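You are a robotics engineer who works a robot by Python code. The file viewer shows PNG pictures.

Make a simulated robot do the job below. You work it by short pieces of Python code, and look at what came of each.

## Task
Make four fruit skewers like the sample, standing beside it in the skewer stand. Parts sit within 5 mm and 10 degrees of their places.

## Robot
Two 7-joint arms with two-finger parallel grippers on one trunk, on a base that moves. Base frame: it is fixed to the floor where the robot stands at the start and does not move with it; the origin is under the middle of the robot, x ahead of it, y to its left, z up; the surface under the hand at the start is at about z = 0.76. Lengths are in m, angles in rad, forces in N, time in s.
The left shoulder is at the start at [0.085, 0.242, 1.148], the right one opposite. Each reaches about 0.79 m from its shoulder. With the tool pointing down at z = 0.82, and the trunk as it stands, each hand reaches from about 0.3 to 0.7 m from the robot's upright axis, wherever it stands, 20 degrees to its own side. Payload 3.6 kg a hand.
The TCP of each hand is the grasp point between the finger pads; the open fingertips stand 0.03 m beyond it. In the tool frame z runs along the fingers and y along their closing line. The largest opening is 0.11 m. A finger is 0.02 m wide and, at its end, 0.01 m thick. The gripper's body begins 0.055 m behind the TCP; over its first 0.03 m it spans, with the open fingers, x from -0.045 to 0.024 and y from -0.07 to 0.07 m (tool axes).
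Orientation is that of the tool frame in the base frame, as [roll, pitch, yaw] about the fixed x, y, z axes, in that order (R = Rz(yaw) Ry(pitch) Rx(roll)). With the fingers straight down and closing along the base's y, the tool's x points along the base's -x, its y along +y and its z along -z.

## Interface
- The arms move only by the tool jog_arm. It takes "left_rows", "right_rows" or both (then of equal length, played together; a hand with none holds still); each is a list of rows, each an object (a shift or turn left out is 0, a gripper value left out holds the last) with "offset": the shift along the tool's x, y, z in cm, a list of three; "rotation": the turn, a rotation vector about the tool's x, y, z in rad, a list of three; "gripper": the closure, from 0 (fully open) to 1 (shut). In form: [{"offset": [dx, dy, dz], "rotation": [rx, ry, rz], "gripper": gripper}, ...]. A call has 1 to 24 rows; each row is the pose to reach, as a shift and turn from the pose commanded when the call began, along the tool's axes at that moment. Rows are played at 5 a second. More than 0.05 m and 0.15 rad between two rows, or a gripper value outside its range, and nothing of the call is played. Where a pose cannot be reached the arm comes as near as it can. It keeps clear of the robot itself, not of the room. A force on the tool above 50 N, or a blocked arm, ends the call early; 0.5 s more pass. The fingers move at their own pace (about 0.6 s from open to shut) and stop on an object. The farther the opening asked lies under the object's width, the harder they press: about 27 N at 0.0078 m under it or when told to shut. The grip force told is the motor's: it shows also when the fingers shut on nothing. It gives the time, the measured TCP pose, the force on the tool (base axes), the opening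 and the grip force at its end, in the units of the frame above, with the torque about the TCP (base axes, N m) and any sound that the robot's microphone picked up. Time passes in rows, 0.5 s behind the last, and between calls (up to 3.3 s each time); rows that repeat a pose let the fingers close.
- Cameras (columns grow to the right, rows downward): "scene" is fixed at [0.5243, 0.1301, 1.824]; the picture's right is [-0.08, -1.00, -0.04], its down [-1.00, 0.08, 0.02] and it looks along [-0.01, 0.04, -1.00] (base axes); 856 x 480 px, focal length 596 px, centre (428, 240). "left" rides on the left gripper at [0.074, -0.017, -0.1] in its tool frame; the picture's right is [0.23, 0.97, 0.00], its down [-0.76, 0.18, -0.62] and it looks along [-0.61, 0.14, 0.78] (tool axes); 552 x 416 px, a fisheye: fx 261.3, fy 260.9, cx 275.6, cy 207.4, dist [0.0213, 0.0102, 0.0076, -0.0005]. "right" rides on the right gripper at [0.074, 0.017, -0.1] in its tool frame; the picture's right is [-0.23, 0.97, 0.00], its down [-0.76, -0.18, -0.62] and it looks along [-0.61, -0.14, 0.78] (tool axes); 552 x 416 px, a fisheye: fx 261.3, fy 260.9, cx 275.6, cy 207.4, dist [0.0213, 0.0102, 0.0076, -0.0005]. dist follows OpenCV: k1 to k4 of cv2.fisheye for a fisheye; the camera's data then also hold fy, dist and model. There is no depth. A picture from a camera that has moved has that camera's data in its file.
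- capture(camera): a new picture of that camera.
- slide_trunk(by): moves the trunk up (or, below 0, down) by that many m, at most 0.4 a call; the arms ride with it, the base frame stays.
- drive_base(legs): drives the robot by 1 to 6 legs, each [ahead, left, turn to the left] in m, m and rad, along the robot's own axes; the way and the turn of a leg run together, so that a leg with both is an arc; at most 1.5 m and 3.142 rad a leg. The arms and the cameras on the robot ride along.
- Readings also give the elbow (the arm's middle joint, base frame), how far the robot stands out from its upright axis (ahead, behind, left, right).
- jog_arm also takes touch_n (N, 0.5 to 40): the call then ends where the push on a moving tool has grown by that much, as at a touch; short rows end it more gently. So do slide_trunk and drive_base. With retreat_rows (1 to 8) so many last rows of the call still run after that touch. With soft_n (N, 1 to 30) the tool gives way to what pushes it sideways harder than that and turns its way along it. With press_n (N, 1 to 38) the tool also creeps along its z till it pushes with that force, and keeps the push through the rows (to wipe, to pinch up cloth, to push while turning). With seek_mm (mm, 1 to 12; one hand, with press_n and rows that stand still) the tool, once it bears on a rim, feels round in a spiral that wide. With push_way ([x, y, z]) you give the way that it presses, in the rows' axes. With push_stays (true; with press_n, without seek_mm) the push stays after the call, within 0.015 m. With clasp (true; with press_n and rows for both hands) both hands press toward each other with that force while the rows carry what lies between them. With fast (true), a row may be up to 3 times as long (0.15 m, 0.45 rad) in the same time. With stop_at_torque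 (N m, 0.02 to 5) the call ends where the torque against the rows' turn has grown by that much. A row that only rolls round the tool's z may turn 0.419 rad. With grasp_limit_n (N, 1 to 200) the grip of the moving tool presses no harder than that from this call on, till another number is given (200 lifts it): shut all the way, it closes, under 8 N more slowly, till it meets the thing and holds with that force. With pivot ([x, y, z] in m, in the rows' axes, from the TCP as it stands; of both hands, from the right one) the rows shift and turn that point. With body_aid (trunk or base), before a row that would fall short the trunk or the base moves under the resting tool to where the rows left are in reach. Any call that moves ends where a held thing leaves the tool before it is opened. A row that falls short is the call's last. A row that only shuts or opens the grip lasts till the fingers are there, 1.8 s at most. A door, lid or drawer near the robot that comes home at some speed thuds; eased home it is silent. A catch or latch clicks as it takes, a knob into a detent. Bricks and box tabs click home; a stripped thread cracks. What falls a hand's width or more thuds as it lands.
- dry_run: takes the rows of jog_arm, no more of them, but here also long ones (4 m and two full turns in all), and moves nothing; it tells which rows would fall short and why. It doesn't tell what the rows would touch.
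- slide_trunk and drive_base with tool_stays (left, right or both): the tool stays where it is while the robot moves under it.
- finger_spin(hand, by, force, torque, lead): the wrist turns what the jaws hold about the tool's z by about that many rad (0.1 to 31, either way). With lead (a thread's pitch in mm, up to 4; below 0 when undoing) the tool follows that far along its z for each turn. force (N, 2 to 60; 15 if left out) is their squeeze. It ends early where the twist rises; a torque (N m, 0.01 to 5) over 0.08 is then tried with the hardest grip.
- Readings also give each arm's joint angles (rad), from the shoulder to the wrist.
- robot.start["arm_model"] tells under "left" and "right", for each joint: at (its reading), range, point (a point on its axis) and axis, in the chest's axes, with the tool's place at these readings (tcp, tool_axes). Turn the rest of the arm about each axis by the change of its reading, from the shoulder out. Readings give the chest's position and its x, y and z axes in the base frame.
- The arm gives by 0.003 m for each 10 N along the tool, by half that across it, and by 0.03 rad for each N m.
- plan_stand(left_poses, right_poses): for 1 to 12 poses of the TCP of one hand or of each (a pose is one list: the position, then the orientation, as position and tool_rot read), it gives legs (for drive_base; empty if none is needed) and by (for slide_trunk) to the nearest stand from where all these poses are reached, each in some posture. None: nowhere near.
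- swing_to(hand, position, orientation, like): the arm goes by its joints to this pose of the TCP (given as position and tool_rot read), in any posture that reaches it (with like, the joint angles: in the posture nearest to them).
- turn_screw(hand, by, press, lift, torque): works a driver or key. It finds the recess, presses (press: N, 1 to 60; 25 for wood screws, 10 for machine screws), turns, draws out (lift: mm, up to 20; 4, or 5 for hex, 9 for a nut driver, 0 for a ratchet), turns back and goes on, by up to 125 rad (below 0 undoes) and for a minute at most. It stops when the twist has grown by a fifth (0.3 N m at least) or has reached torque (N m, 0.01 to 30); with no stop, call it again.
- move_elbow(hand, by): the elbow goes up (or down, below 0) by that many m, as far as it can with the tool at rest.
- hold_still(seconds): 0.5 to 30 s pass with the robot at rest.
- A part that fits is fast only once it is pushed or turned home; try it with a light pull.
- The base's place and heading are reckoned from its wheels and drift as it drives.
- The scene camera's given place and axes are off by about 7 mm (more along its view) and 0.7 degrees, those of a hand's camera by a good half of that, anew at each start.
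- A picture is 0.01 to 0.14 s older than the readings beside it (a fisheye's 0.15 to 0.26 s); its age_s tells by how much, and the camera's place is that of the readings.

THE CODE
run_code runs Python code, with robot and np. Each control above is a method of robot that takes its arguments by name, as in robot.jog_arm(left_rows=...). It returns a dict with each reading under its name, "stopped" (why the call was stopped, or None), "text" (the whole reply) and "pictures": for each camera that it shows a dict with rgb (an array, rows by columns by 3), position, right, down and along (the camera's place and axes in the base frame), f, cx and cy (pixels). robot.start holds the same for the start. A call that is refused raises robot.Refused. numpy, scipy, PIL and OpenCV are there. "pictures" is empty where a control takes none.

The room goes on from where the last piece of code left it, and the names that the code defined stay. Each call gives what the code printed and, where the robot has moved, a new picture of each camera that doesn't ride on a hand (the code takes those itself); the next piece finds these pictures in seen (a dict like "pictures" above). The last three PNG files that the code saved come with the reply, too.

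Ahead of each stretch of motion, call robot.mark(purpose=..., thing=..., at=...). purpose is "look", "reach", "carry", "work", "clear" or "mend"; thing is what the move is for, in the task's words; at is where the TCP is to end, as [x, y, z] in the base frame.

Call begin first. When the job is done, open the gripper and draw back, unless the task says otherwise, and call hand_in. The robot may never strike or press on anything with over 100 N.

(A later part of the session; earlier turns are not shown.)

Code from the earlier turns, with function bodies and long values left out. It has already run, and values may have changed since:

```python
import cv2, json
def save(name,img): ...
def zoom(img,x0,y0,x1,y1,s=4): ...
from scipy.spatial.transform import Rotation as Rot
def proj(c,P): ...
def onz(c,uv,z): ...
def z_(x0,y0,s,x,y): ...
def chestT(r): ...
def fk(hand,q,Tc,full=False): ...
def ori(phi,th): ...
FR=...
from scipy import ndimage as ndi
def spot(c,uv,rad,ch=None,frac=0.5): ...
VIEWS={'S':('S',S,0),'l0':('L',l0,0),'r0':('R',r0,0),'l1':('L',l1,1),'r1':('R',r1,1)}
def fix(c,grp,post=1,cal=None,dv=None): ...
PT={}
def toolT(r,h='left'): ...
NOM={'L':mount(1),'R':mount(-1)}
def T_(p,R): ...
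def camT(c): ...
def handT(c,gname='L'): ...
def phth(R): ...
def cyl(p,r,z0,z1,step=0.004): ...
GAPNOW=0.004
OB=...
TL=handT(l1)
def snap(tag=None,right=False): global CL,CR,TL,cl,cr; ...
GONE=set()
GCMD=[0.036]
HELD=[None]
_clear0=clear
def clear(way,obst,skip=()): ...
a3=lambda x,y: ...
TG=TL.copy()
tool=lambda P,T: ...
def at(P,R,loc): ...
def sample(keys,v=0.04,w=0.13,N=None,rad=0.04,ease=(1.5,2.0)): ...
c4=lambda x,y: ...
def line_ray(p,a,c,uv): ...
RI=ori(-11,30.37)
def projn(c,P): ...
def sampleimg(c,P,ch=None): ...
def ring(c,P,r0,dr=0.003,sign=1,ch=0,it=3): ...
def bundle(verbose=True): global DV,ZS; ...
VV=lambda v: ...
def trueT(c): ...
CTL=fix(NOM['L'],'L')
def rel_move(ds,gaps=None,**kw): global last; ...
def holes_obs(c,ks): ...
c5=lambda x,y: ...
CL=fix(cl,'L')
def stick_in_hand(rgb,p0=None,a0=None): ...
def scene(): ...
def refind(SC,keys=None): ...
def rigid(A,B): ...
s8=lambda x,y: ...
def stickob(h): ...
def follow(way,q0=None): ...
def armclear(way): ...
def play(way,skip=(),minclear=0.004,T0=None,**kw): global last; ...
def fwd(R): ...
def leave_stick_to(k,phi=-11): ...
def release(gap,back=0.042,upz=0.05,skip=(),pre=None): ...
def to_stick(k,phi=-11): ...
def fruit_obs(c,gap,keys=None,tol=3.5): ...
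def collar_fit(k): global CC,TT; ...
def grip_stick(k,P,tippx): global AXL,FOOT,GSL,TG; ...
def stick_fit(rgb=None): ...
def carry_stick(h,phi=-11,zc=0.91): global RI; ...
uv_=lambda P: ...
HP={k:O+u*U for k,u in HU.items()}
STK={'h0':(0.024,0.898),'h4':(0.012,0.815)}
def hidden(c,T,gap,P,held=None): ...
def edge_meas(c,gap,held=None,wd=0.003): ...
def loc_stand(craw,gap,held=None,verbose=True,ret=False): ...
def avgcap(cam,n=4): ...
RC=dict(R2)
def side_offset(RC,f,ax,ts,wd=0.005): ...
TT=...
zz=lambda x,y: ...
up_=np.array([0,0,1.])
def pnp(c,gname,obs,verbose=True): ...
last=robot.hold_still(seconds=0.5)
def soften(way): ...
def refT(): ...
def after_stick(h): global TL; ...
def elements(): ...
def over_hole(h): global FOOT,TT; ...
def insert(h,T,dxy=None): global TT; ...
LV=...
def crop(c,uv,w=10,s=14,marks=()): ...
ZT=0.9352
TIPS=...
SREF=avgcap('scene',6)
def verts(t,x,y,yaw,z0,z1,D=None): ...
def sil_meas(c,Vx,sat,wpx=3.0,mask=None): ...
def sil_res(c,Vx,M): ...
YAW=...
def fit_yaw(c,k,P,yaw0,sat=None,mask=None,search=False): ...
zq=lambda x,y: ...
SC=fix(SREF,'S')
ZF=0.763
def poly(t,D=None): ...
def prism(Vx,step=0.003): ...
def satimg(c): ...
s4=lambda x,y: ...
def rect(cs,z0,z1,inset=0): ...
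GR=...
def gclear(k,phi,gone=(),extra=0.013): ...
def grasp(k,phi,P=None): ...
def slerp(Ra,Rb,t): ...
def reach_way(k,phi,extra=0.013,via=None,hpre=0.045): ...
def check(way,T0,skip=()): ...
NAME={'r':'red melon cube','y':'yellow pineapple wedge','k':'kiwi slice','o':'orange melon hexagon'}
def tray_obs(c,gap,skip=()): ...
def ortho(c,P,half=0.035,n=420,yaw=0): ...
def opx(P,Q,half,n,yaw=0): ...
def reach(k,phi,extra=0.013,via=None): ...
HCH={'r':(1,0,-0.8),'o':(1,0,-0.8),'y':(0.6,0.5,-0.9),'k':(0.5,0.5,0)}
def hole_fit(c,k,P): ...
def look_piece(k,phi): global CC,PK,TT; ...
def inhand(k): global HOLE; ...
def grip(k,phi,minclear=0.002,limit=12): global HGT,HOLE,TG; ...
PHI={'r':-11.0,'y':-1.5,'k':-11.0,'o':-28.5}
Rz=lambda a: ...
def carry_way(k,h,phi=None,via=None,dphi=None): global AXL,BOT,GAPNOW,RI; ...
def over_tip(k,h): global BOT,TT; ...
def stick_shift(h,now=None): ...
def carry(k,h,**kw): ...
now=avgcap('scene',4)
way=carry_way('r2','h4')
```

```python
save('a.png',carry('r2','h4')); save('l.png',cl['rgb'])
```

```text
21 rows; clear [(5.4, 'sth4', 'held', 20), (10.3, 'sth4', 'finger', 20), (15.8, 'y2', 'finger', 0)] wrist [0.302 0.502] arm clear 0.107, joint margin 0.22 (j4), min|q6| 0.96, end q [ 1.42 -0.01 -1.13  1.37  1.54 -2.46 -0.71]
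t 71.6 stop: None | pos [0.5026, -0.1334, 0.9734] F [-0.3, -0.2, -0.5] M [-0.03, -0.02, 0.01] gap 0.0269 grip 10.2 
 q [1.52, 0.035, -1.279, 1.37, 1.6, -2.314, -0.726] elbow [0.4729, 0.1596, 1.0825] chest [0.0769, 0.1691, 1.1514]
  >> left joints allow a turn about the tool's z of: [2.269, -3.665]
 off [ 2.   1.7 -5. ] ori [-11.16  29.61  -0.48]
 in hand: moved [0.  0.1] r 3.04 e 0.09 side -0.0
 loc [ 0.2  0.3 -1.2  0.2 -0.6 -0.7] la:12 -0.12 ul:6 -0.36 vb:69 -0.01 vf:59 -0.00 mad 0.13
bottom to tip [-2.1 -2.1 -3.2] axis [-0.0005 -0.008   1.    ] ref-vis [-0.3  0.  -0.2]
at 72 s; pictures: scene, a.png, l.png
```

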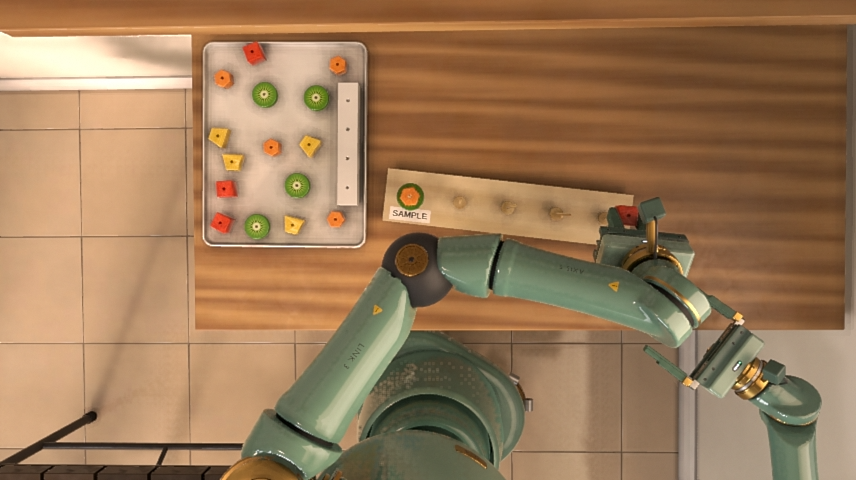

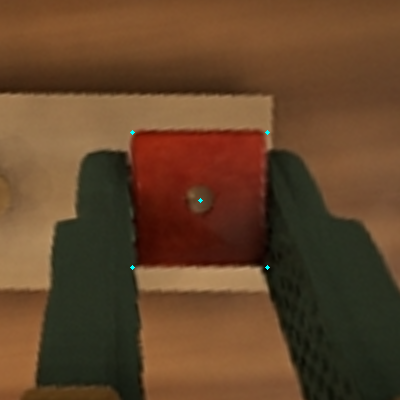

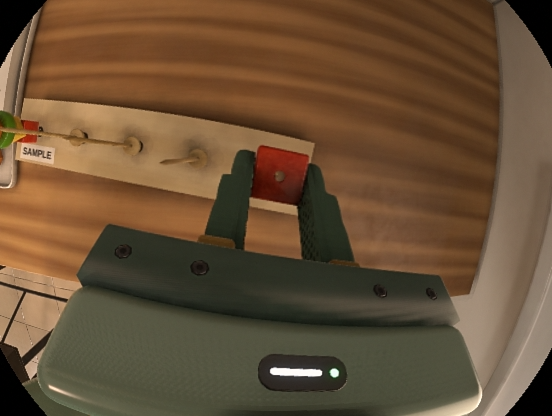

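```python
SEAT={h:0.8135 for h in ('h1','h2','h3','h4')}
def thread(k,h,touch=4.0,start=None):
    global TT,last
    b=TT[:3,:3]@BOT+TT[:3,3]; tip=TIPS[h]; H=HP[h]; zs=SEAT[h]
    Rt=ori(phth(TT[:3,:3])[0],np.degrees(np.arctan2(AXL[0],-AXL[2])))
    def xy(z):
        t=np.clip((ZT-0.014-z)/(ZT-0.014-max(zs,0.85)+0.004),0,1); return tip[:2]+(H[:2]-tip[:2])*t*min(1,(ZT-zs)/0.09)
    Z=[min(b[2],ZT+0.004),ZT+0.001,ZT-0.003,ZT-0.008,ZT-0.014]; Z=[z for i,z in enumerate(Z) if i==0 or z<Z[0]-0.0005] if start is None else [start]
    n=max(1,int((Z[-1]-zs-0.006)/0.02+0.5)); Z+=list(np.linspace(Z[-1],zs+0.006,n+1)[1:])+[zs+0.003,zs+0.0005,zs-0.002,zs-0.0045]
    way=[(at([*xy(z),z],Rt,BOT),Rt,0.0) for z in Z]
    robot.mark(purpose='work',thing=NAME[k[0]],at=at([*xy(zs),zs],Rt,BOT).tolist())
    play(way,T0=TT,skip=['st'+h],minclear=0.008,touch_n=touch)
    im=inhand(k); TT=trueT(loc_stand(cl,GR[k[0]]['w'],held=(HOLE-HGT/2*AXL,0.028))); b=TT[:3,:3]@(HOLE-HGT*AXL)+TT[:3,3]
    print('bottom z %.4f (seat %.4f)'%(b[2],zs),'xy off hole',np.round((b-H)[:2]*1000,1)); 
    RC['rgb']=avgcap('right',2)['rgb']; u=proj(RC,[*H[:2],zs+0.01])[0].astype(int); y0=max(0,u[1]-30)
    return np.concatenate([im,cv2.resize(RC['rgb'][y0:y0+60,u[0]-30:u[0]+30],(400,400),interpolation=cv2.INTER_CUBIC)],1)
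AXL=AXL*[1,0,1]; AXL/=np.linalg.norm(AXL); BOT=HOLE-HGT*AXL
save('a.png',thread('r2','h4'))
```

```text
14 rows; clear [(24.9, 'sth3', 'rail', 13), (56.2, 'sth3', 'held', 4), (101.5, 'sth2', 'rail', 13)] wrist [0.502 0.527] arm clear 0.065, joint margin 0.40 (j2), min|q6| 1.94, end q [ 1.32 -0.01 -1.39  1.21  1.21 -1.94 -0.91]
t 78.3 stop: stopped in row 14 (left hand): the force on the tool changed by as much as was asked; the commanded pose now lies on the row's line, as far along as the tool got | pos [0.4998, -0.1425, 0.8476] F [0.0, 0.7, 0.0] M [-0.01, 0.02, 0.01] gap 0.0269 grip 10.3 
 q [1.325, -0.003, -1.391, 1.218, 1.229, -1.951, -0.904] elbow [0.449, 0.1603, 1.0249] chest [0.0769, 0.1692, 1.1514]
  >> left joints allow a turn about the tool's z of: [2.094, -4.363]
  >> stopped in row 14 (left hand): the force on the tool changed by as much as was asked; the commanded pose now lies on the row's line, as far along as the tool got
 off [-1.7  0.6  2.7] ori [-11.18  29.43  -0.05]
 in hand: moved [-0.5  0.5] r 2.84 e 0.15 side -0.5
 loc [ 0.5 -0.4 -1.2  1.   2.6  0.3] ur:4 -0.01 vb:52 -0.01 vf:32 0.02 mad 0.07
bottom z 0.8128 (seat 0.8135) xy off hole [-1.5  0.4]
at 78 s; pictures: scene, a.png
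```

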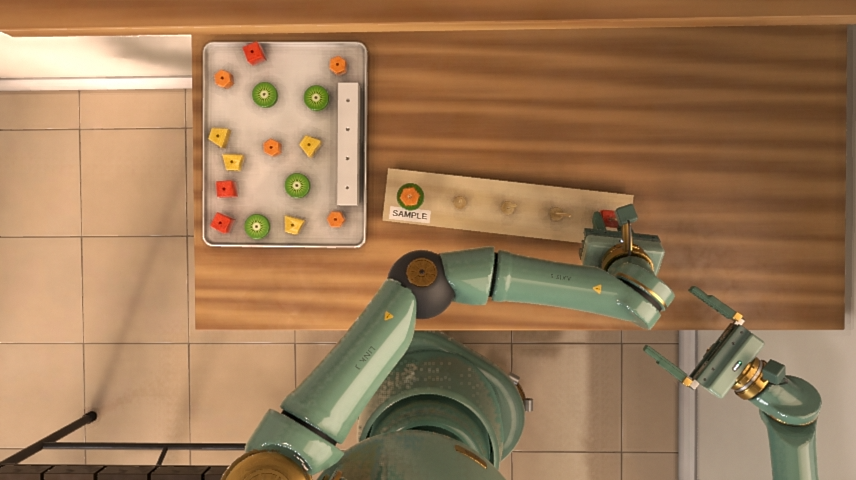

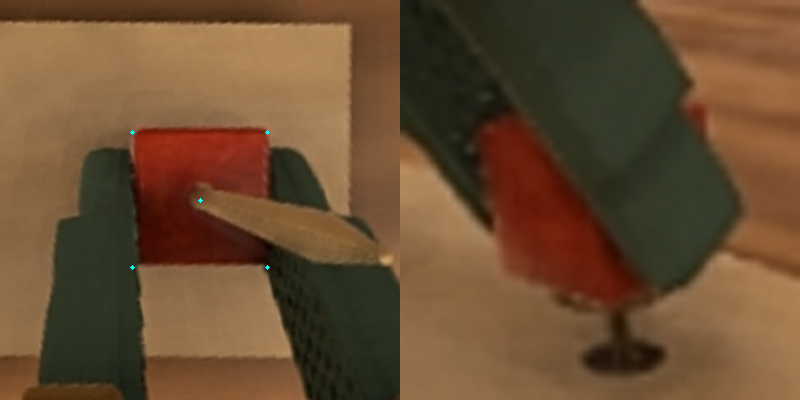

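```python
def tip_score(c,G,h,xy):
    "edge strength along the outline of the stick's upper part"
    piv=np.array([*HP[h][:2],0.784]); tip=np.array([xy[0],xy[1],ZT]); a=(tip-piv)/np.linalg.norm(tip-piv)
    ts=np.r_[np.linspace(0,0.012,9),np.linspace(0.016,ZT-SEAT[h]-0.006,10)]; rs=np.minimum(0.002,0.00045+ts/0.012*0.00155)
    P=tip-ts[:,None]*a; uv=proj(c,P); rp=rs*c['f']/np.linalg.norm(P-c['position'],axis=1)
    an=np.linspace(0,2*np.pi,24,endpoint=False); pts=(uv[:,None,:]+rp[:,None,None]*np.stack([np.cos(an),np.sin(an)],1)).reshape(-1,2)
    hull=cv2.convexHull(pts.astype(np.float32))[:,0]; hull=np.r_[hull,hull[:1]]; s=np.r_[0,np.cumsum(np.linalg.norm(np.diff(hull,axis=0),axis=1))]
    u=np.linspace(0,s[-1],90,endpoint=False); f=lambda u:np.stack([np.interp(u%s[-1],s,hull[:,0]),np.interp(u%s[-1],s,hull[:,1])],1)
    q=f(u); t=f(u+0.3)-f(u-0.3); n=np.stack([t[:,1],-t[:,0]],1); n/=np.linalg.norm(n,axis=1)[:,None]
    w=np.where(np.linalg.norm(q-uv[0],axis=1)<6,2.0,1.0)*(np.linalg.norm(q-uv[-1],axis=1)>rp[-1]*1.3)
    gx=np.stack([ndi.map_coordinates(G[0][...,k],[q[:,1],q[:,0]],order=1) for k in range(3)],1); gy=np.stack([ndi.map_coordinates(G[1][...,k],[q[:,1],q[:,0]],order=1) for k in range(3)],1)
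    gn=np.linalg.norm(gx*n[:,:1]+gy*n[:,1:],axis=1); gt=np.linalg.norm(gx*n[:,1:]-gy*n[:,:1],axis=1)
    return (w*(np.tanh(gn/14)-0.6*np.tanh(gt/14))).sum()/max(w.sum(),1e-6)
def find_tip(c,h):
    im=c['rgb'].astype(np.float32); G=(ndi.gaussian_filter(im,(0.6,0.6,0),order=(0,1,0)),ndi.gaussian_filter(im,(0.6,0.6,0),order=(1,0,0)))
    cand=[(x,y) for x in np.arange(-8.5,8.6,0.7) for y in np.arange(-8.5,8.6,0.7) if np.hypot(x,y)<8.6]
    sc=[tip_score(c,G,h,HP[h][:2]+np.array(d)/1000) for d in cand]; d0=np.array(cand[int(np.argmax(sc))])
    cand=[d0+[x,y] for x in np.arange(-0.8,0.81,0.2) for y in np.arange(-0.8,0.81,0.2)]; sc=[tip_score(c,G,h,HP[h][:2]+d/1000) for d in cand]; d=cand[int(np.argmax(sc))]
    return np.array([*(HP[h][:2]+d/1000),ZT]),max(sc)
def tip_view(c,h,w=22,s=10):
    u=proj(c,TIPS[h])[0]; x0,y0=int(round(u[0]))-w,int(round(u[1]))-w; z=zoom(c['rgb'],x0,y0,x0+2*w,y0+2*w,s).copy(); q=(u-[x0,y0]+.5)*s; cv2.circle(z,(int(q[0]),int(q[1])),2,(0,255,255),-1)
    global TV; TV=(c,x0,y0,s); return z
def settip(h,x,y): c,x0,y0,s=TV; P=onz(c,z_(x0,y0,s,x,y),ZT); print('tip',h,'changed by',np.round((P-TIPS[h])[:2]*1000,1)); TIPS[h]=P
def let_go(k,h):
    global TL,CREL
    HELD[0]=None; gap=GR[k[0]]['w']+0.014; p,R=TT[:3,3].copy(),TT[:3,:3].copy(); z0=SEAT[h]; SEAT[h]=z0+HGT
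    e=p-0.028*fwd(R); e[2]=0.978
    way=[(p,R,gap),(p,R,gap)]+sample([(p,R,gap),(p+[0,0,0.025]-0.004*fwd(R),R,gap,0.02,0.025),(e,R,gap)],v=0.04)
    robot.mark(purpose='clear',thing=NAME[k[0]],at=e.tolist()); play(way,T0=TT,skip=['st'+h],minclear=0.008)
    rad={'r':0.02,'y':0.024,'k':0.024,'o':0.016}[k[0]]; OB['st'+h]=np.r_[OB['st'+h],cyl(HP[h],rad,z0,SEAT[h])]; STK[h]=(max(rad,STK[h][0]),SEAT[h])
    c=dict(cl); c['rgb']=avgcap('left',3)['rgb']; CREL=loc_stand(c,gap); VIEWS['rel'+k]=('L',c,1)
    TIPS[h],sc=find_tip(CREL,h); print('tip',h,np.round((TIPS[h]-HP[h])[:2]*1000,1),'score %.2f'%sc)
    Q=np.array([*HP[h][:2],SEAT[h]]); im=ortho(CREL,Q,0.04,440,-11.5)
    return np.concatenate([tip_view(CREL,h),im],1)
for v,h in (('l8','h4'),('relh3','h3'),('relh2','h2'),('relh1','h1')):
    P,sc=find_tip(LV[v],h); print(h,np.round((P-TIPS[h])[:2]*1000,1),sc)
HGT=0.027; SEAT['h4']=0.8132
save('a.png',let_go('r2','h4'))
```

```text
h4 [-0.   0.2] 0.6516663553360853
h3 [-0.   0.3] 0.6937740509937868
h2 [ 1.3 -0.5] 0.7124386577529974
h1 [-0.5  0.4] 0.6646576406267433
8 rows; clear [(25.6, 'sth3', 'rail', 0), (101.9, 'sth2', 'rail', 0), (183.0, 'sth1', 'rail', 0)] wrist [0.494 0.525] arm clear 0.066, joint margin 0.40 (j2), min|q6| 1.95, end q [ 1.52 -0.   -1.28  1.42  1.67 -2.4  -0.6 ]
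t 80.6 stop: None | pos [0.4713, -0.1363, 0.9763] F [0.7, 0.4, 0.7] M [-0.01, 0.03, 0.01] gap 0.0413 grip 0.1 
 q [1.518, 0.0, -1.292, 1.417, 1.663, -2.395, -0.599] elbow [0.4654, 0.1558, 1.0834] chest [0.077, 0.1691, 1.1514]
  >> left joints allow a turn about the tool's z of: [2.269, -3.665]
 off [ 0.4 -0.5 -2.5] ori [-11.14  29.6    0.04]
 loc [ 0.   0.4 -0.5 -1.9 -0.5  1. ] h1:5 -0.21 la:12 0.17 ul:4 -0.26 ur:21 -0.02 vb:81 -0.01 vf:71 0.02 mad 0.13
tip h4 [-3.8  6.9] score 0.71
at 81 s; pictures: scene, a.png
```

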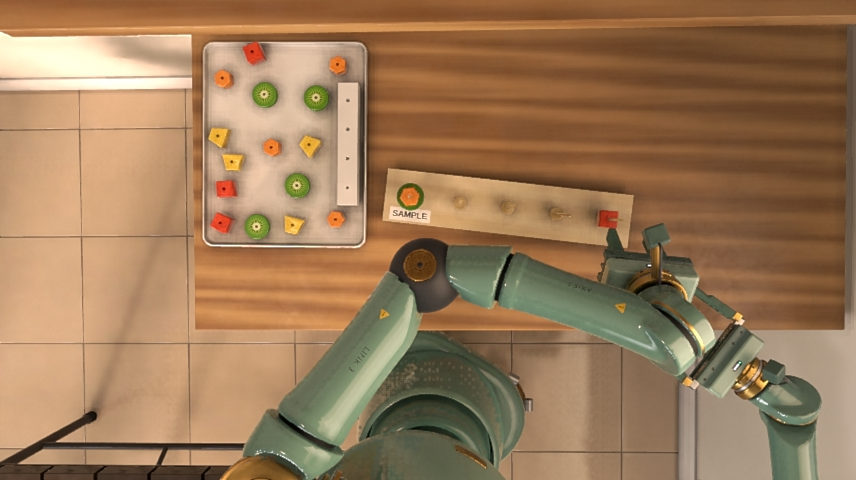

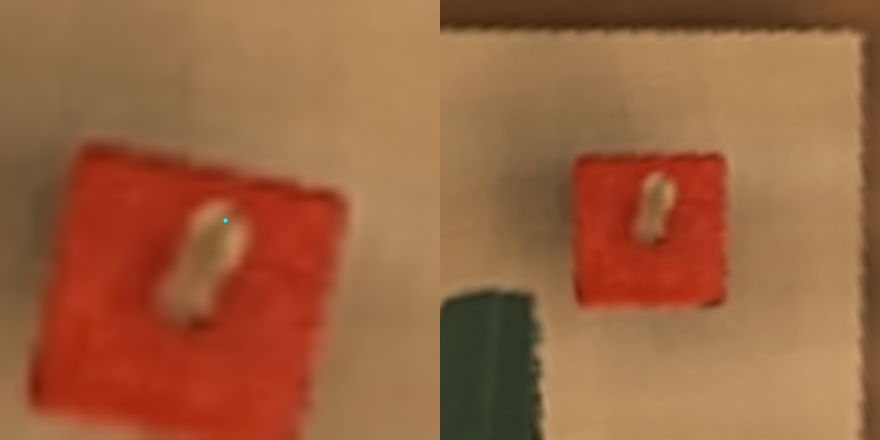

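```python
def snap(tag=None,right=False):
    global cl,CL,TL,clraw
    clraw=robot.capture(camera='left')['pictures']['left']; TL=refT(); Tn=TL@camT(NOM['L'])
    cl=dict(clraw); cl.update(position=Tn[:3,3],right=Tn[:3,0],down=Tn[:3,1],along=Tn[:3,2]); CL=fix(cl,'L')
def refT():
    Ts=[fk('left',last['left_joint angles'],chestT(last)),toolT(last),handT(clraw)]
    return T_(np.mean([T[:3,3] for T in Ts],0)-[0.0005,0,0],Rot.from_matrix([T[:3,:3] for T in Ts]).mean().as_matrix())
_src_sd=np.array([.0012]*3+[.001]*3)
snap()
def carry_way(k,h,phi=None,via=None):
    global RI,BOT,AXL,GAPNOW
    GAPNOW=GR[k[0]]['w']; R0=TG[:3,:3]; AXL=(R0.T@up_)*[1,0,1]; AXL/=np.linalg.norm(AXL); BOT=HOLE-HGT*AXL; b0=R0@BOT+TG[:3,3]
    ph0,th0,_=phth(R0); ph0=ph0+360 if ph0<-120 else ph0; ph1=PHI[k[0]] if phi is None else phi; RI=ori(ph1,th0); tip=TIPS[h]
    vs=[np.array(v) for v in (via or [(0.635,0.25,0.97)])]
    pts=[b0,b0+[0,0,0.055]]+vs+[np.array([tip[0],tip[1],0.974]),tip+[0,0,0.009]]
    L_=np.r_[0,np.cumsum([np.linalg.norm(b-a) for a,b in zip(pts,pts[1:])])]; u=np.clip((L_-L_[1])/(L_[-2]-L_[1]),0,1)
    bl=[0,0.025]+[0.07]*len(vs)+[0.022,0]; sp=[0,0.03]+[0.046]*(len(vs)+1)+[0.014]; Rs=[R0,R0]+[ori(ph0+t*(ph1-ph0),th0) for t in u[2:]]
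    keys=[(at(q,R,BOT),R,0.0,b,s) for q,R,b,s in zip(pts,Rs,bl,sp)]
    return soften(sample(keys,v=0.046,w=0.14))
def reach_way(k,phi,extra=0.013,via=None,hpre=0.045):
    T=refT(); p,R=T[:3,3],T[:3,:3]; pg,Rg=grasp(k,phi); gap=GR[k[0]]['w']+extra; ph0,th0,_=phth(R); th1=GR[k[0]]['th']
    pts=[p,np.array([p[0]+0.012,p[1]+0.03,1.0])]+[np.array(v) for v in (via or [(0.615,0.235,1.0)])]+[pg+[0,0,hpre+0.05],pg+[0,0,hpre]]
    L_=np.r_[0,np.cumsum([np.linalg.norm(b-a) for a,b in zip(pts,pts[1:])])]; u=np.clip(L_/L_[-2],0,1)
    keys=[(q,R if i==0 else ori(ph0+t*(phi-ph0),th0+t*(th1-th0)),GCMD[0]+t*(gap-GCMD[0]),0.06) for i,(q,t) in enumerate(zip(pts,u))]
    return soften(sample(keys,v=0.046,w=0.14)),pg,T
for h,v in (('h2','relh1'),): print(h,(find_tip(LV[v],h)[0]-HP[h])*1000)
for h in ('h3','h2','h1'): print(h,np.round((find_tip(CREL,h)[0]-HP[h])[:2]*1000,1),np.round((TIPS[h]-HP[h])[:2]*1000,1))
reach('r3',1)
```

```text
h2 [ -0.6      4.1    140.8969]
h3 [-5.9  1.5] [-6.4  1.7]
h2 [ 0.1 -2. ] [-0.5 -0. ]
h1 [-2.7 -6.9] [-0.7  0.4]
19 rows; clear [(23.5, 'r3', 'finger', 18), (27.9, 'sth4', 'finger', 0), (32.0, 'sth1', 'finger', 5)] wrist [0.287 0.485] arm clear 0.120, joint margin 0.16 (j4), min|q6| 0.67, end q [ 0.9   1.95 -1.52  2.12  0.8  -0.67 -1.46]
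t 85.0 stop: None | pos [0.6097, 0.4983, 0.8441] F [-0.2, -0.3, -0.8] M [-0.02, -0.02, 0.01] gap 0.0413 grip 0.0 
 q [1.117, 1.95, -1.67, 2.119, 0.866, -0.731, -1.552] elbow [0.3478, 0.6412, 1.2005] chest [0.077, 0.1694, 1.1516]
  >> left joints allow a turn about the tool's z of: [3.84, -5.236]
 off [-1.1 -0.8 -0.6] ori [ 0.94 30.17 -0.04]
 pnp [ 0.7  1.6 -0.8  0.3  1.1 -0.1] res [0.15 0.53 0.35 0.34 0.34 0.31 0.08]
r3 hole [0.6218 0.5003 0.7904] [ 0.2 -0. ] r 2.61 e 0.13 yaw (-0.7, array([0.2, 0.1]), 59, 0.29) ref-vis [ 1.3  1.1 -1.1]
at 85 s; pictures: scene, a.png
```

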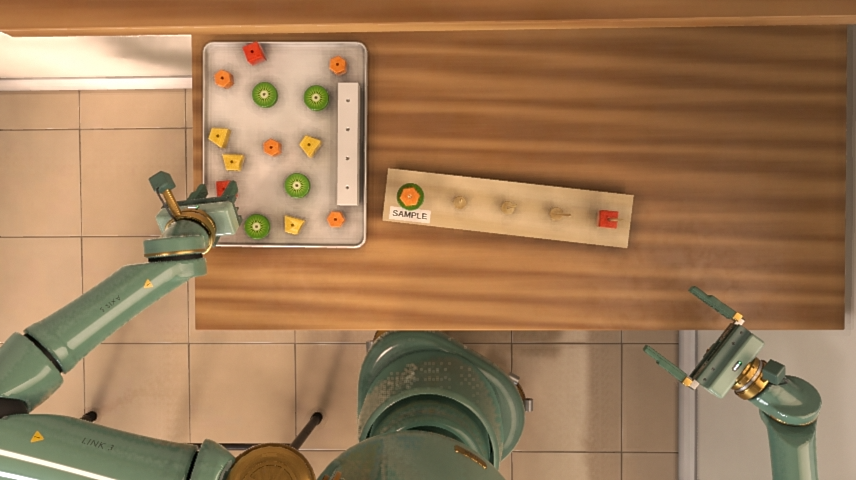

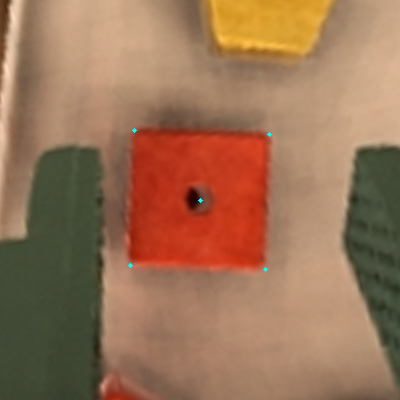

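```python
def grip(k,phi,minclear=0.002,limit=12):
    global TG,HOLE,HGT
    pg,Rg=grasp(k,phi,PK); gap=GCMD[0]
    way=sample([(TT[:3,3],TT[:3,:3],gap),(pg+[0,0,0.025],Rg,gap,0.015),(pg,Rg,gap,0,0.014)],v=0.02)+[(pg,Rg,0.0)]
    cz=_clear0(way[:-1],OB,[k]); assert cz[0][0]>=minclear*1000,cz
    robot.mark(purpose='reach',thing=NAME[k[0]],at=pg.tolist()); play(way[:-1]+[(pg,Rg,1e-9)],T0=TT,skip=[k],minclear=0,grasp_limit_n=limit)
    GONE.add(k); del OB[k]; ob_=tray_obs(CL,GR[k[0]]['w'])
    TG=trueT(pnp(cl,'L',ob_)) if len(ob_)>2 else refT(); print(' grip - aim',np.round((TG[:3,3]-pg)*1000,1),'ref-aim',np.round((refT()[:3,3]-pg)*1000,1))
    HOLE=tool(PK,TG); HOLE[1]=-GR[k[0]]['side']; HGT={'r':0.027,'y':0.019,'k':0.012,'o':0.0215}[k[0]]; im=inhand(k)
    Q=TG[:3,:3]@HOLE+TG[:3,3]; HELD[0]=tool(prism(verts(k[0],Q[0],Q[1],np.radians(YAW[k]),ZF,PK[2]),0.004),TG)
    assert abs(last['left_finger_gap']-GR[k[0]]['w'])<0.004 and last['left_grip_force']>5,'grip'
    return im
def rep(r):
    print('t',r['time'],'stop:',(r['stopped'] or 'no')[:60],'| F',r['left_ft_force'],'gap',r['left_finger_gap'],'grip',r['left_grip_force'],'q',np.round(r['left_joint angles'],2))
    known=('time','left_','right_','trunk travel','robot x','stands out','chest ','left joints allow','stopped in row')
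    for l in r['text'].split('\n'):
        if not l.startswith(known): print('  >>',l)
TIPS['h3'][:2]=HP['h3'][:2]+[-0.0062,0.0017]
i1=grip('r3',0); i2=carry('r3','h3'); save('a.png',np.concatenate([i1,i2],1))
```

```text
6 rows; clear [(8.3, 'rim', 'finger', 4), (18.0, 'r4', 'finger', 5), (20.5, 'y2', 'finger', 3)] wrist [0.345 0.367] arm clear 0.266, joint margin 0.40 (j4), min|q6| 0.67, end q [ 1.15  1.85 -1.81  2.03  0.68 -0.67 -1.43]
t 87.7 stop: no | F [0.1, 0.1, 1.8] gap 0.0273 grip 10.3 q [ 1.13  1.84 -1.8   2.01  0.66 -0.65 -1.41]
 off [ 1.2  1.4 -2.4] ori [ 0.04 30.16 -0.1 ]
 pnp [ 0.4  0.6 -0.3 -0.1  1.2 -1.9] res [0.19 0.46 0.55 0.21 0.1 ]
 grip - aim [ 0.7  0.8 -2. ] ref-aim [ 1.2  1.4 -2.4]
 in hand: moved [ 0.8 -0. ] r 2.86 e 0.15 side 0.0
21 rows; clear [(6.9, 'sth3', 'held', 20), (15.6, 'sth3', 'finger', 20), (16.3, 'rim', 'finger', 0)] wrist [0.292 0.436] arm clear 0.107, joint margin 0.18 (j4), min|q6| 0.67, end q [ 1.51  0.27 -1.31  1.72  1.76 -2.43 -0.54]
t 92.3 stop: no | F [0.1, -0.5, 0.6] gap 0.0273 grip 10.3 q [ 1.57  0.29 -1.37  1.72  1.76 -2.34 -0.56]
 off [0.6 0.1 1.9] ori [-11.23  29.92   0.19]
 in hand: moved [ 0.4 -0.6] r 2.45 e 0.29 side 0.7
 loc [ 0.3  0.  -1.2  0.7  0.   0.3] la:12 0.03 ul:4 -0.48 ur:11 -0.19 vb:71 0.05 vf:44 0.06 mad 0.15
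bottom to tip [ -1.    0.9 -12. ] axis [0.004  0.0025 1.    ] ref-vis [-0.2  0.1 -1.2]
at 92 s; pictures: scene, a.png
```

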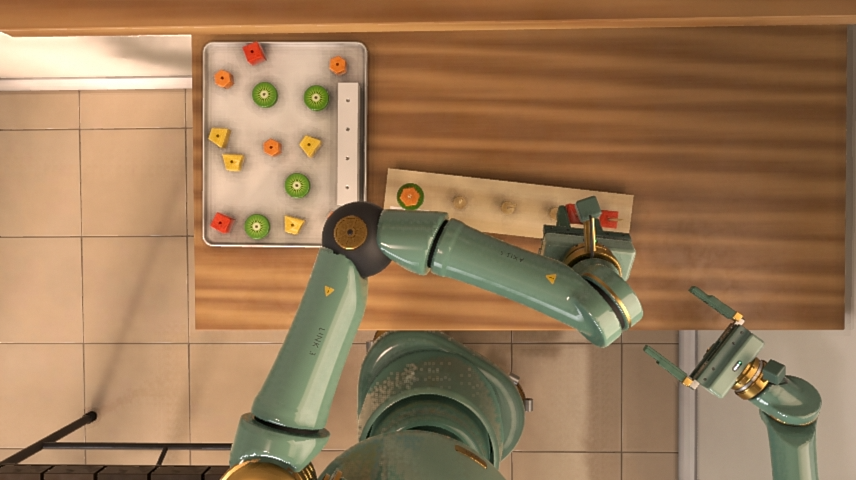

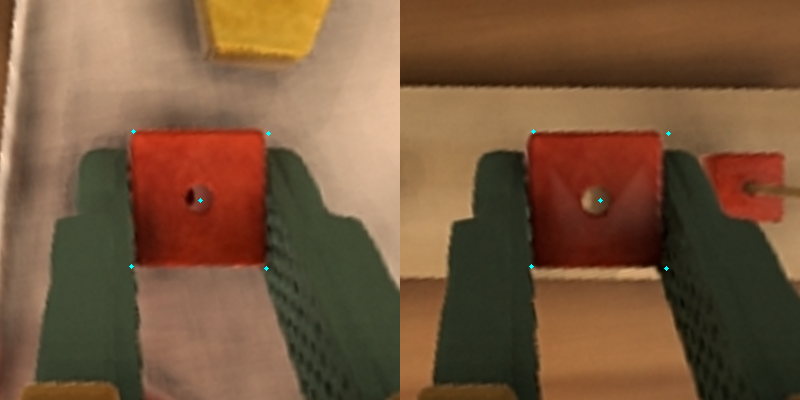

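```python
HOLE=HOLE-TG[:3,:3].T@np.array([0.0004,-0.0006,0]); BOT=HOLE-HGT*AXL
_inhand=inhand
def peek(k):
    global HOLE
    keep=HOLE.copy(); _inhand(k); HOLE=keep
    c=dict(CTL); Rg=TG[:3,:3]; c.update(rgb=cl['rgb'],position=Rg@CTL['position'],right=Rg@CTL['right'],down=Rg@CTL['down'],along=Rg@CTL['along'])
    Q=Rg@HOLE; ph=phth(Rg)[0]; im=ortho(c,Q,0.04,400,ph).copy(); Vx=verts(k[0],Q[0],Q[1],np.radians(YAW[k]),0,Q[2])
    for q in list(Vx[len(Vx)//2:])+[Q]: cv2.circle(im,opx(Q,q,0.04,400,ph),2,(0,255,255),-1)
    return im
def over_tip(k,h):
    global TT,BOT
    im=peek(k); BOT=HOLE-HGT*AXL
    c=loc_stand(cl,GR[k[0]]['w'],held=(HOLE-HGT/2*AXL,0.028)); TT=trueT(c); b=TT[:3,:3]@BOT+TT[:3,3]
    print('bottom to tip',np.round((TIPS[h]-b)*1000,1),'axis',TT[:3,:3]@AXL,'ref-vis',np.round((refT()[:3,3]-TT[:3,3])*1000,1)); return im
def thread(k,h,touch=4.0,start=None):
    global TT,last,BZ
    b=TT[:3,:3]@BOT+TT[:3,3]; tip=TIPS[h]; H=HP[h]; zs=SEAT[h]
    Rt=ori(phth(TT[:3,:3])[0],np.degrees(np.arctan2(AXL[0],-AXL[2])))
    def xy(z):
        t=np.clip((ZT-0.014-z)/(ZT-0.014-max(zs,0.85)+0.004),0,1); return tip[:2]+(H[:2]-tip[:2])*t*min(1,(ZT-zs)/0.09)
    Z=[min(b[2],ZT+0.005),ZT+0.001,ZT-0.003,ZT-0.008,ZT-0.014]; Z=[z for i,z in enumerate(Z) if i==0 or z<Z[0]-0.0005] if start is None else [start]
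    n=max(1,int((Z[-1]-zs-0.006)/0.02+0.5)); Z+=list(np.linspace(Z[-1],zs+0.006,n+1)[1:])+[zs+0.003,zs+0.0005,zs-0.002,zs-0.0045]
    way=[(at([*xy(z),z],Rt,BOT),Rt,0.0) for z in Z]
    robot.mark(purpose='work',thing=NAME[k[0]],at=at([*xy(zs),zs],Rt,BOT).tolist())
    play(way,T0=TT,skip=['st'+h],minclear=0.006,touch_n=touch)
    im=peek(k); TT=trueT(loc_stand(cl,GR[k[0]]['w'],held=(HOLE-HGT/2*AXL,0.028))); b=TT[:3,:3]@BOT+TT[:3,3]; BZ=b[2]
    print('bottom z %.4f (seat %.4f)'%(b[2],zs),'xy off hole',np.round((b-H)[:2]*1000,1)); 
    RC['rgb']=avgcap('right',2)['rgb']; u=proj(RC,[*H[:2],zs+0.005])[0].astype(int); y0=max(0,u[1]-30)
    return np.concatenate([im,cv2.resize(RC['rgb'][y0:y0+60,u[0]-30:u[0]+30],(400,400),interpolation=cv2.INTER_CUBIC)],1)
def put(k,h):
    i1=thread(k,h); save('a.png',i1)
    if abs(BZ-SEAT[h])>0.003: print('NOT SEATED'); return
    i2=let_go(k,h); save('a.png',cv2.resize(np.concatenate([i1,cv2.resize(i2,(800,400),interpolation=cv2.INTER_AREA)],1),None,fx=0.75,fy=0.75,interpolation=cv2.INTER_AREA))
for h in ('h1','h2','h3'): SEAT[h]=0.8131
put('r3','h3')
```

```text
14 rows; clear [(23.9, 'sth4', 'rail', 9), (24.8, 'sth2', 'rail', 9), (48.3, 'sth4', 'held', 11)] wrist [0.436 0.462] arm clear 0.048, joint margin 0.53 (j6), min|q6| 2.03, end q [ 1.29  0.27 -1.43  1.59  1.28 -2.03 -0.78]
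t 99.0 stop: stopped in row 14 (left hand): the force on the tool changed | F [-0.4, 0.7, 1.2] gap 0.0273 grip 10.2 q [ 1.3   0.28 -1.42  1.6   1.29 -2.04 -0.78]
 off [0.3 0.1 4.9] ori [-11.26  30.31   0.26]
 in hand: moved [0.5 0.7] r 2.00 e 0.16 side -0.7
 loc [-0.2 -0.1 -0.3  0.   1.  -0.6] la:7 0.04 ur:6 0.02 vb:69 0.01 vf:18 0.04 mad 0.08
bottom z 0.8138 (seat 0.8131) xy off hole [ 0.6 -0. ]
8 rows; clear [(24.2, 'sth2', 'rail', 0), (24.2, 'sth4', 'rail', 0), (100.8, 'sth1', 'rail', 0)] wrist [0.422 0.459] arm clear 0.050, joint margin 0.45 (j6), min|q6| 2.04, end q [ 1.57  0.28 -1.38  1.78  1.82 -2.41 -0.45]
t 101.3 stop: no | F [0.5, 0.6, 0.0] gap 0.0411 grip 0.0 q [ 1.58  0.28 -1.4   1.78  1.81 -2.38 -0.46]
 off [ 0.3 -0.6 -1. ] ori [-11.26  30.23   0.26]
 loc [-0.6 -0.8  0.1 -0.3  0.2 -0.5] la:12 0.13 ul:5 -0.14 ur:10 -0.13 vb:83 0.07 vf:55 0.12 mad 0.15
tip h3 [-0.1  2. ] score 0.64
at 101 s; pictures: scene, a.png
```

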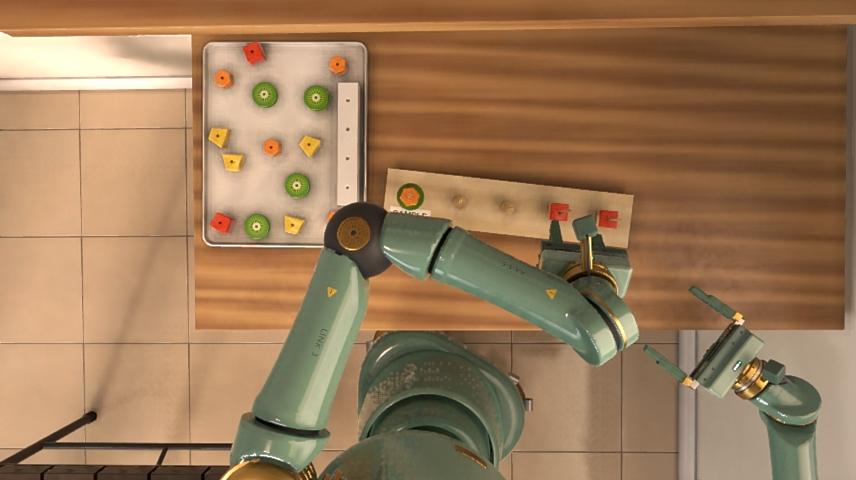

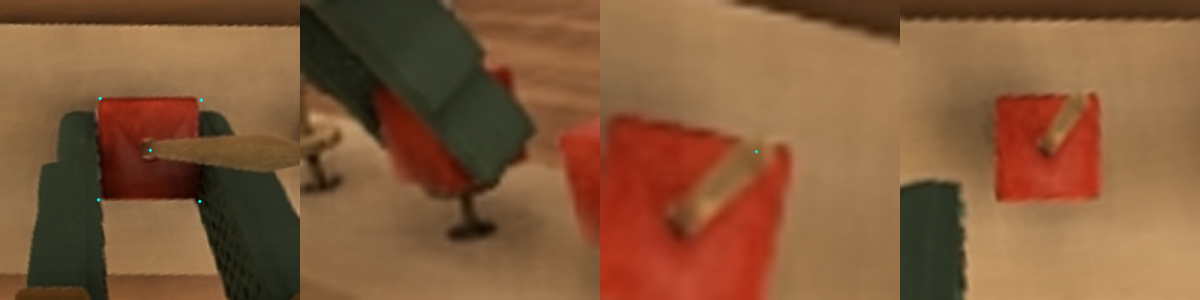

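```python
def tips_view(items,w=12,s=14):
    tiles=[]; global TVS; TVS=[]
    for c,h in items:
        u=proj(c,TIPS[h])[0]; tiles.append(crop(c,u,w,s,[u])); TVS.append((c,int(round(u[0]))-w,int(round(u[1]))-w,s,2*w*s,h))
    return np.concatenate(tiles,1)
def pick(i,x,y):
    c,x0,y0,s,W,h=TVS[i]; P=onz(c,z_(x0,y0,s,x-i*W,y),ZT); print(h,'picked',np.round((P-HP[h])[:2]*1000,1),'was',np.round((TIPS[h]-HP[h])[:2]*1000,1)); return P
SCn=fix(avgcap('scene',6),'S')
save('a.png',tips_view([(CREL,'h3'),(CREL,'h2'),(CREL,'h4'),(SCn,'h3')]))
```

```text
at 101 s; pictures: a.png
```

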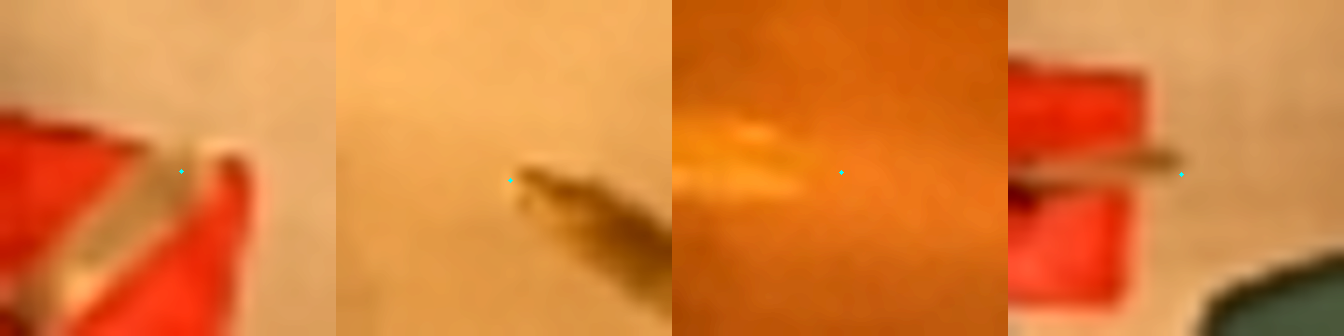

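```python
TIPS['h3']=pick(0,201,143); P=pick(1,512,174); TIPS['h2']=(TIPS['h2']+P)/2
reach('r4',59); save('l.png',cl['rgb'])
```

```text
h3 picked [1.2 1.1] was [-0.1  2. ]
h2 picked [-0.2 -0.1] was [-0.5 -0. ]
17 rows; clear [(27.4, 'sth3', 'finger', 0), (29.8, 'r4', 'finger', 16), (32.2, 'sth2', 'finger', 2)] wrist [0.284 0.417] arm clear 0.131, joint margin 0.15 (j4), min|q6| 1.69, end q [ 1.42  1.82 -1.82  2.25  1.33 -1.69 -0.34]
t 104.9 stop: no | F [0.3, 0.8, -0.1] gap 0.0411 grip 0.0 q [ 1.42  1.84 -1.8   2.26  1.34 -1.7  -0.34]
 off [-2.1  3.3  2.1] ori [59.28 30.04 -0.11]
 pnp [-0.4  1.9 -2.5 -0.3  0.8 -0.3] res [0.35 0.1  0.29 0.17 0.2  0.47 0.41]
r4 hole [0.5636 0.5128 0.7904] [0.1 0.2] r 2.70 e 0.09 yaw (-32.1, array([-0.1,  0. ]), 55, 0.36) ref-vis [ 1.1  1.2 -2.7]
at 105 s; pictures: scene, a.png, l.png
```

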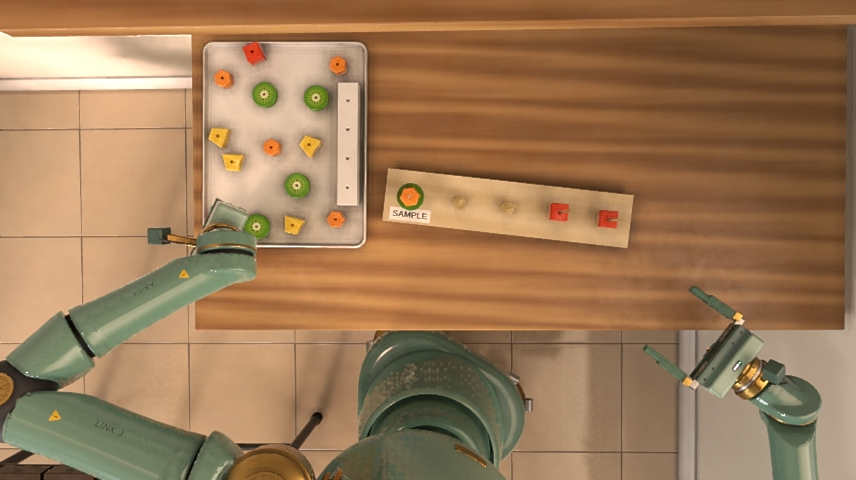

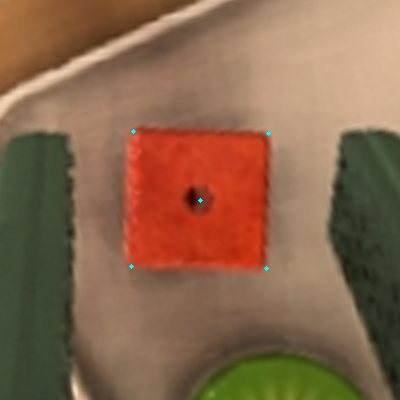

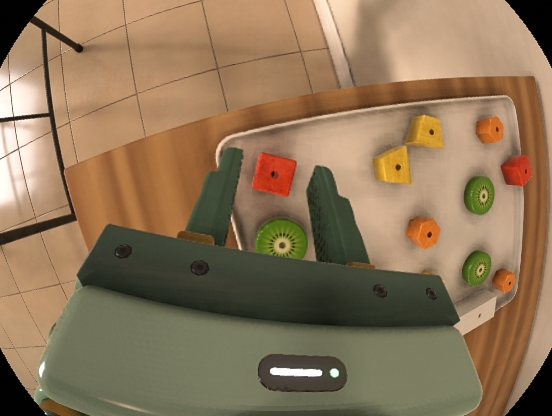

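```python
i1=grip('r4',YAW['r4']+90); i2=carry('r4','h2'); save('a.png',cv2.resize(np.concatenate([i1,i2],1),None,fx=0.75,fy=0.75,interpolation=cv2.INTER_AREA))
COV=loc_stand(cl,0.027,held=(HOLE-HGT/2*AXL,0.028),verbose=False); save('b.png',tips_view([(COV,'h3'),(COV,'h1'),(COV,'h4')]))
```

```text
6 rows; clear [(6.9, 'rim', 'finger', 4), (22.7, 'k4', 'finger', 4), (50.4, 'y4', 'rail', 4)] wrist [0.311 0.333] arm clear 0.196, joint margin 0.25 (j4), min|q6| 1.55, end q [ 1.37  1.73 -1.92  2.18  1.18 -1.55 -0.3 ]
t 107.4 stop: no | F [0.4, -0.3, 0.2] gap 0.0271 grip 9.9 q [ 1.34  1.73 -1.9   2.16  1.18 -1.54 -0.3 ]
 off [ 1.  -0.  -3.8] ori [57.64 30.06 -0.23]
 pnp [-0.8  1.6 -0.  -0.3  0.1 -0.1] res [0.01 0.22 0.23]
 grip - aim [-0.3 -1.2 -3.6] ref-aim [ 1.  -0.  -3.8]
 in hand: moved [-0.1 -0.1] r 2.84 e 0.14 side -0.0
19 rows; clear [(9.9, 'sth2', 'held', 18), (14.4, 'rim', 'finger', 0), (14.9, 'rim', 'held', 0)] wrist [0.288 0.377] arm clear 0.134, joint margin 0.17 (j4), min|q6| 1.57, end q [ 1.6   0.55 -1.39  1.99  1.82 -2.32 -0.55]
t 111.3 stop: no | F [0.0, -0.4, 0.1] gap 0.027 grip 9.8 q [ 1.68  0.56 -1.48  1.98  1.8  -2.21 -0.58]
 off [2.4 0.2 1.1] ori [-10.73  30.21   0.14]
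 in hand: moved [ 0.8 -0.4] r 2.43 e 0.17 side 0.9
 loc [-0.7  0.7 -2.3 -2.2  1.6 -0.4] la:12 0.09 ul:3 -0.58 ur:10 -0.19 vb:67 0.06 vf:39 0.06 mad 0.18
bottom to tip [ -1.8  -0.9 -12.4] axis [-0.0003  0.0045  1.    ] ref-vis [ 0.6 -0.7 -2.3]
at 111 s; pictures: scene, a.png, b.png
```

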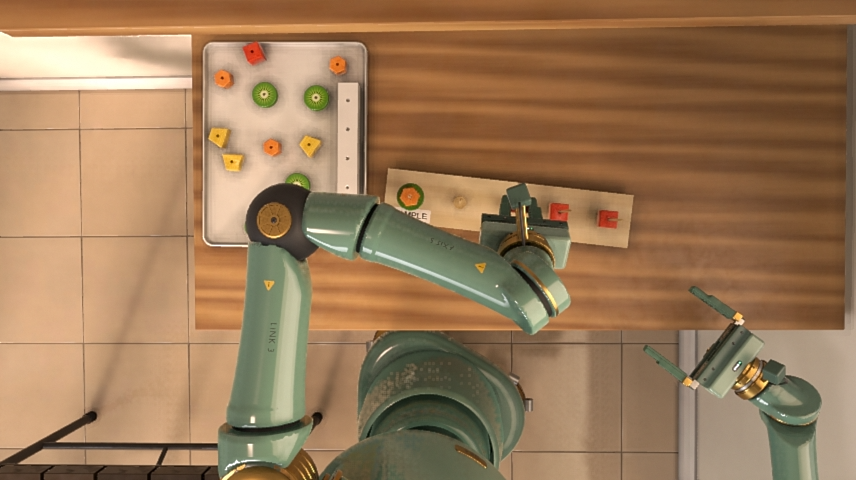

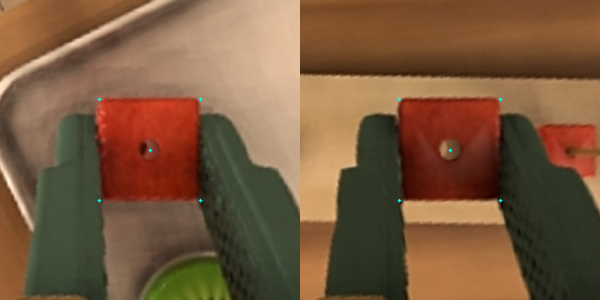

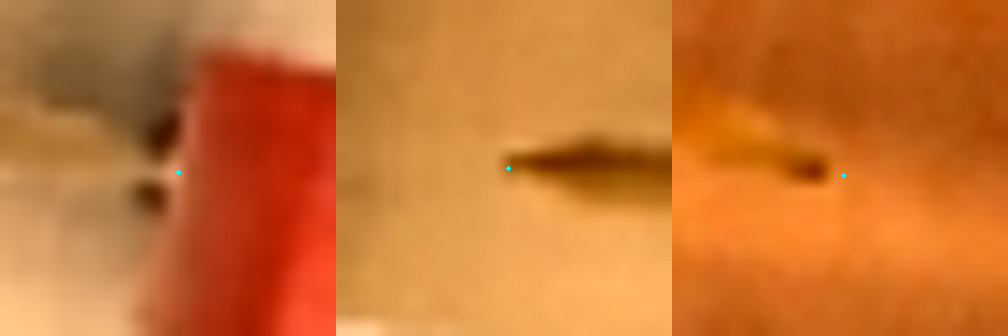

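```python
_look=look_piece
def look_piece(k,phi):
    fy=_look(k,phi); TT[2,3]=refT()[2,3]+0.0005; return fy
TT[2,3]=refT()[2,3]+0.001
put('r4','h2')
save('b.png',tips_view([(CREL,'h2'),(CREL,'h3'),(CREL,'h1')]))
```

```text
14 rows; clear [(23.9, 'sth3', 'rail', 11), (25.8, 'sth1', 'rail', 11), (48.2, 'sth3', 'held', 11)] wrist [0.378 0.402] arm clear 0.052, joint margin 0.53 (j4), min|q6| 1.98, end q [ 1.37  0.54 -1.55  1.88  1.34 -1.98 -0.69]
t 117.8 stop: stopped in row 14 (left hand): the force on the tool changed | F [0.7, -1.5, 1.3] gap 0.027 grip 9.9 q [ 1.36  0.54 -1.54  1.88  1.35 -2.   -0.7 ]
 off [-0.7  0.3  4.1] ori [-10.69  30.31  -0.23]
 in hand: moved [-0.8  0.4] r 2.39 e 0.21 side -0.9
 loc [-0.6 -0.  -0.6 -1.2  2.5  1.9] la:12 0.01 ul:2 -0.37 ur:6 -0.23 vb:83 0.01 vf:33 0.02 mad 0.09
bottom z 0.8133 (seat 0.8131) xy off hole [-0.6  0.6]
8 rows; clear [(25.0, 'sth3', 'rail', 0), (26.2, 'sth1', 'rail', 0), (88.7, 'sample', 'rail', 0)] wrist [0.358 0.399] arm clear 0.055, joint margin 0.45 (j4), min|q6| 2.00, end q [ 1.67  0.54 -1.51  2.07  1.85 -2.28 -0.43]
t 119.8 stop: no | F [-0.8, -0.5, 0.2] gap 0.0408 grip 0.0 q [ 1.69  0.54 -1.52  2.07  1.85 -2.26 -0.44]
 off [-0.2  0.2  0.6] ori [-10.81  30.28  -0.2 ]
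 loc [-0.1 -0.7  0.7  0.1  2.   1.1] la:12 0.00 ul:4 -0.30 ur:10 -0.19 vb:82 0.04 vf:51 0.08 mad 0.15
tip h2 [-4.3 -7.3] score 0.66
at 120 s; pictures: scene, a.png, b.png
```

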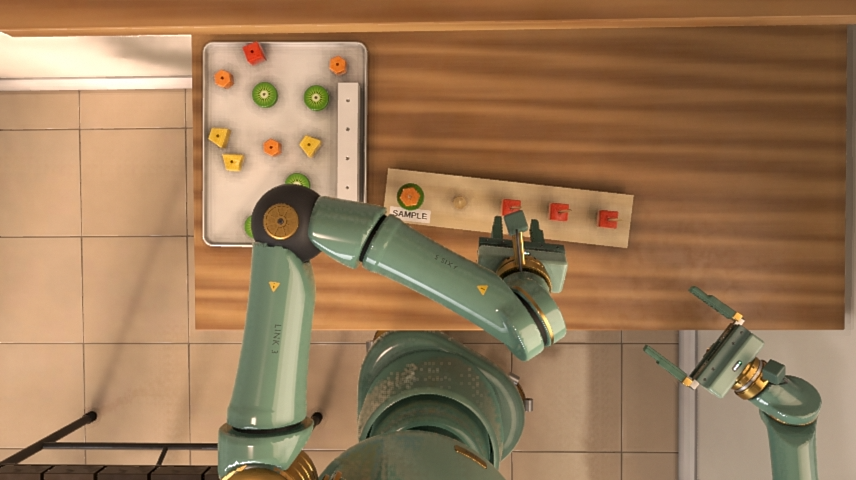

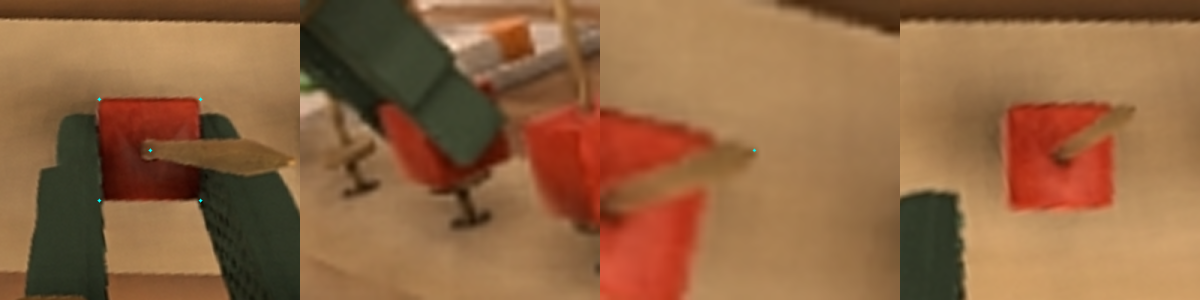

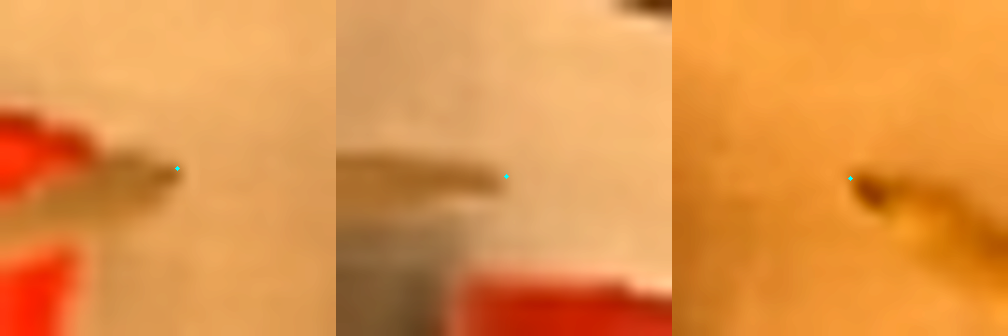

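```python
reach('r1',18,via=[(0.62,0.17,1.0)])
```

```text
16 rows; clear [(29.5, 'sth2', 'finger', 0), (29.8, 'r1', 'finger', 15), (32.6, 'sth1', 'finger', 1)] wrist [0.335 0.535] arm clear 0.152, joint margin 0.35 (j4), min|q6| 1.17, end q [ 1.25  1.22 -1.3   1.15  1.36 -1.17 -1.77]
t 123.8 stop: no | F [0.5, 0.9, 0.5] gap 0.0408 grip 0.0 q [ 1.24  1.21 -1.3   1.14  1.35 -1.18 -1.77]
 off [ 0.2 -3.8 -0.3] ori [17.7  30.01 -0.23]
 pnp [-0.6  1.2 -0.1 -0.1 -0.1  0. ] res [0.06 0.04]
r1 hole [0.8523 0.428  0.7904] [0. 0.] r 2.63 e 0.10 yaw (15.1, array([0.1, 0.1]), 51, 0.28) ref-vis [ 1.4 -0.  -0.2]
at 124 s; pictures: scene, a.png
```

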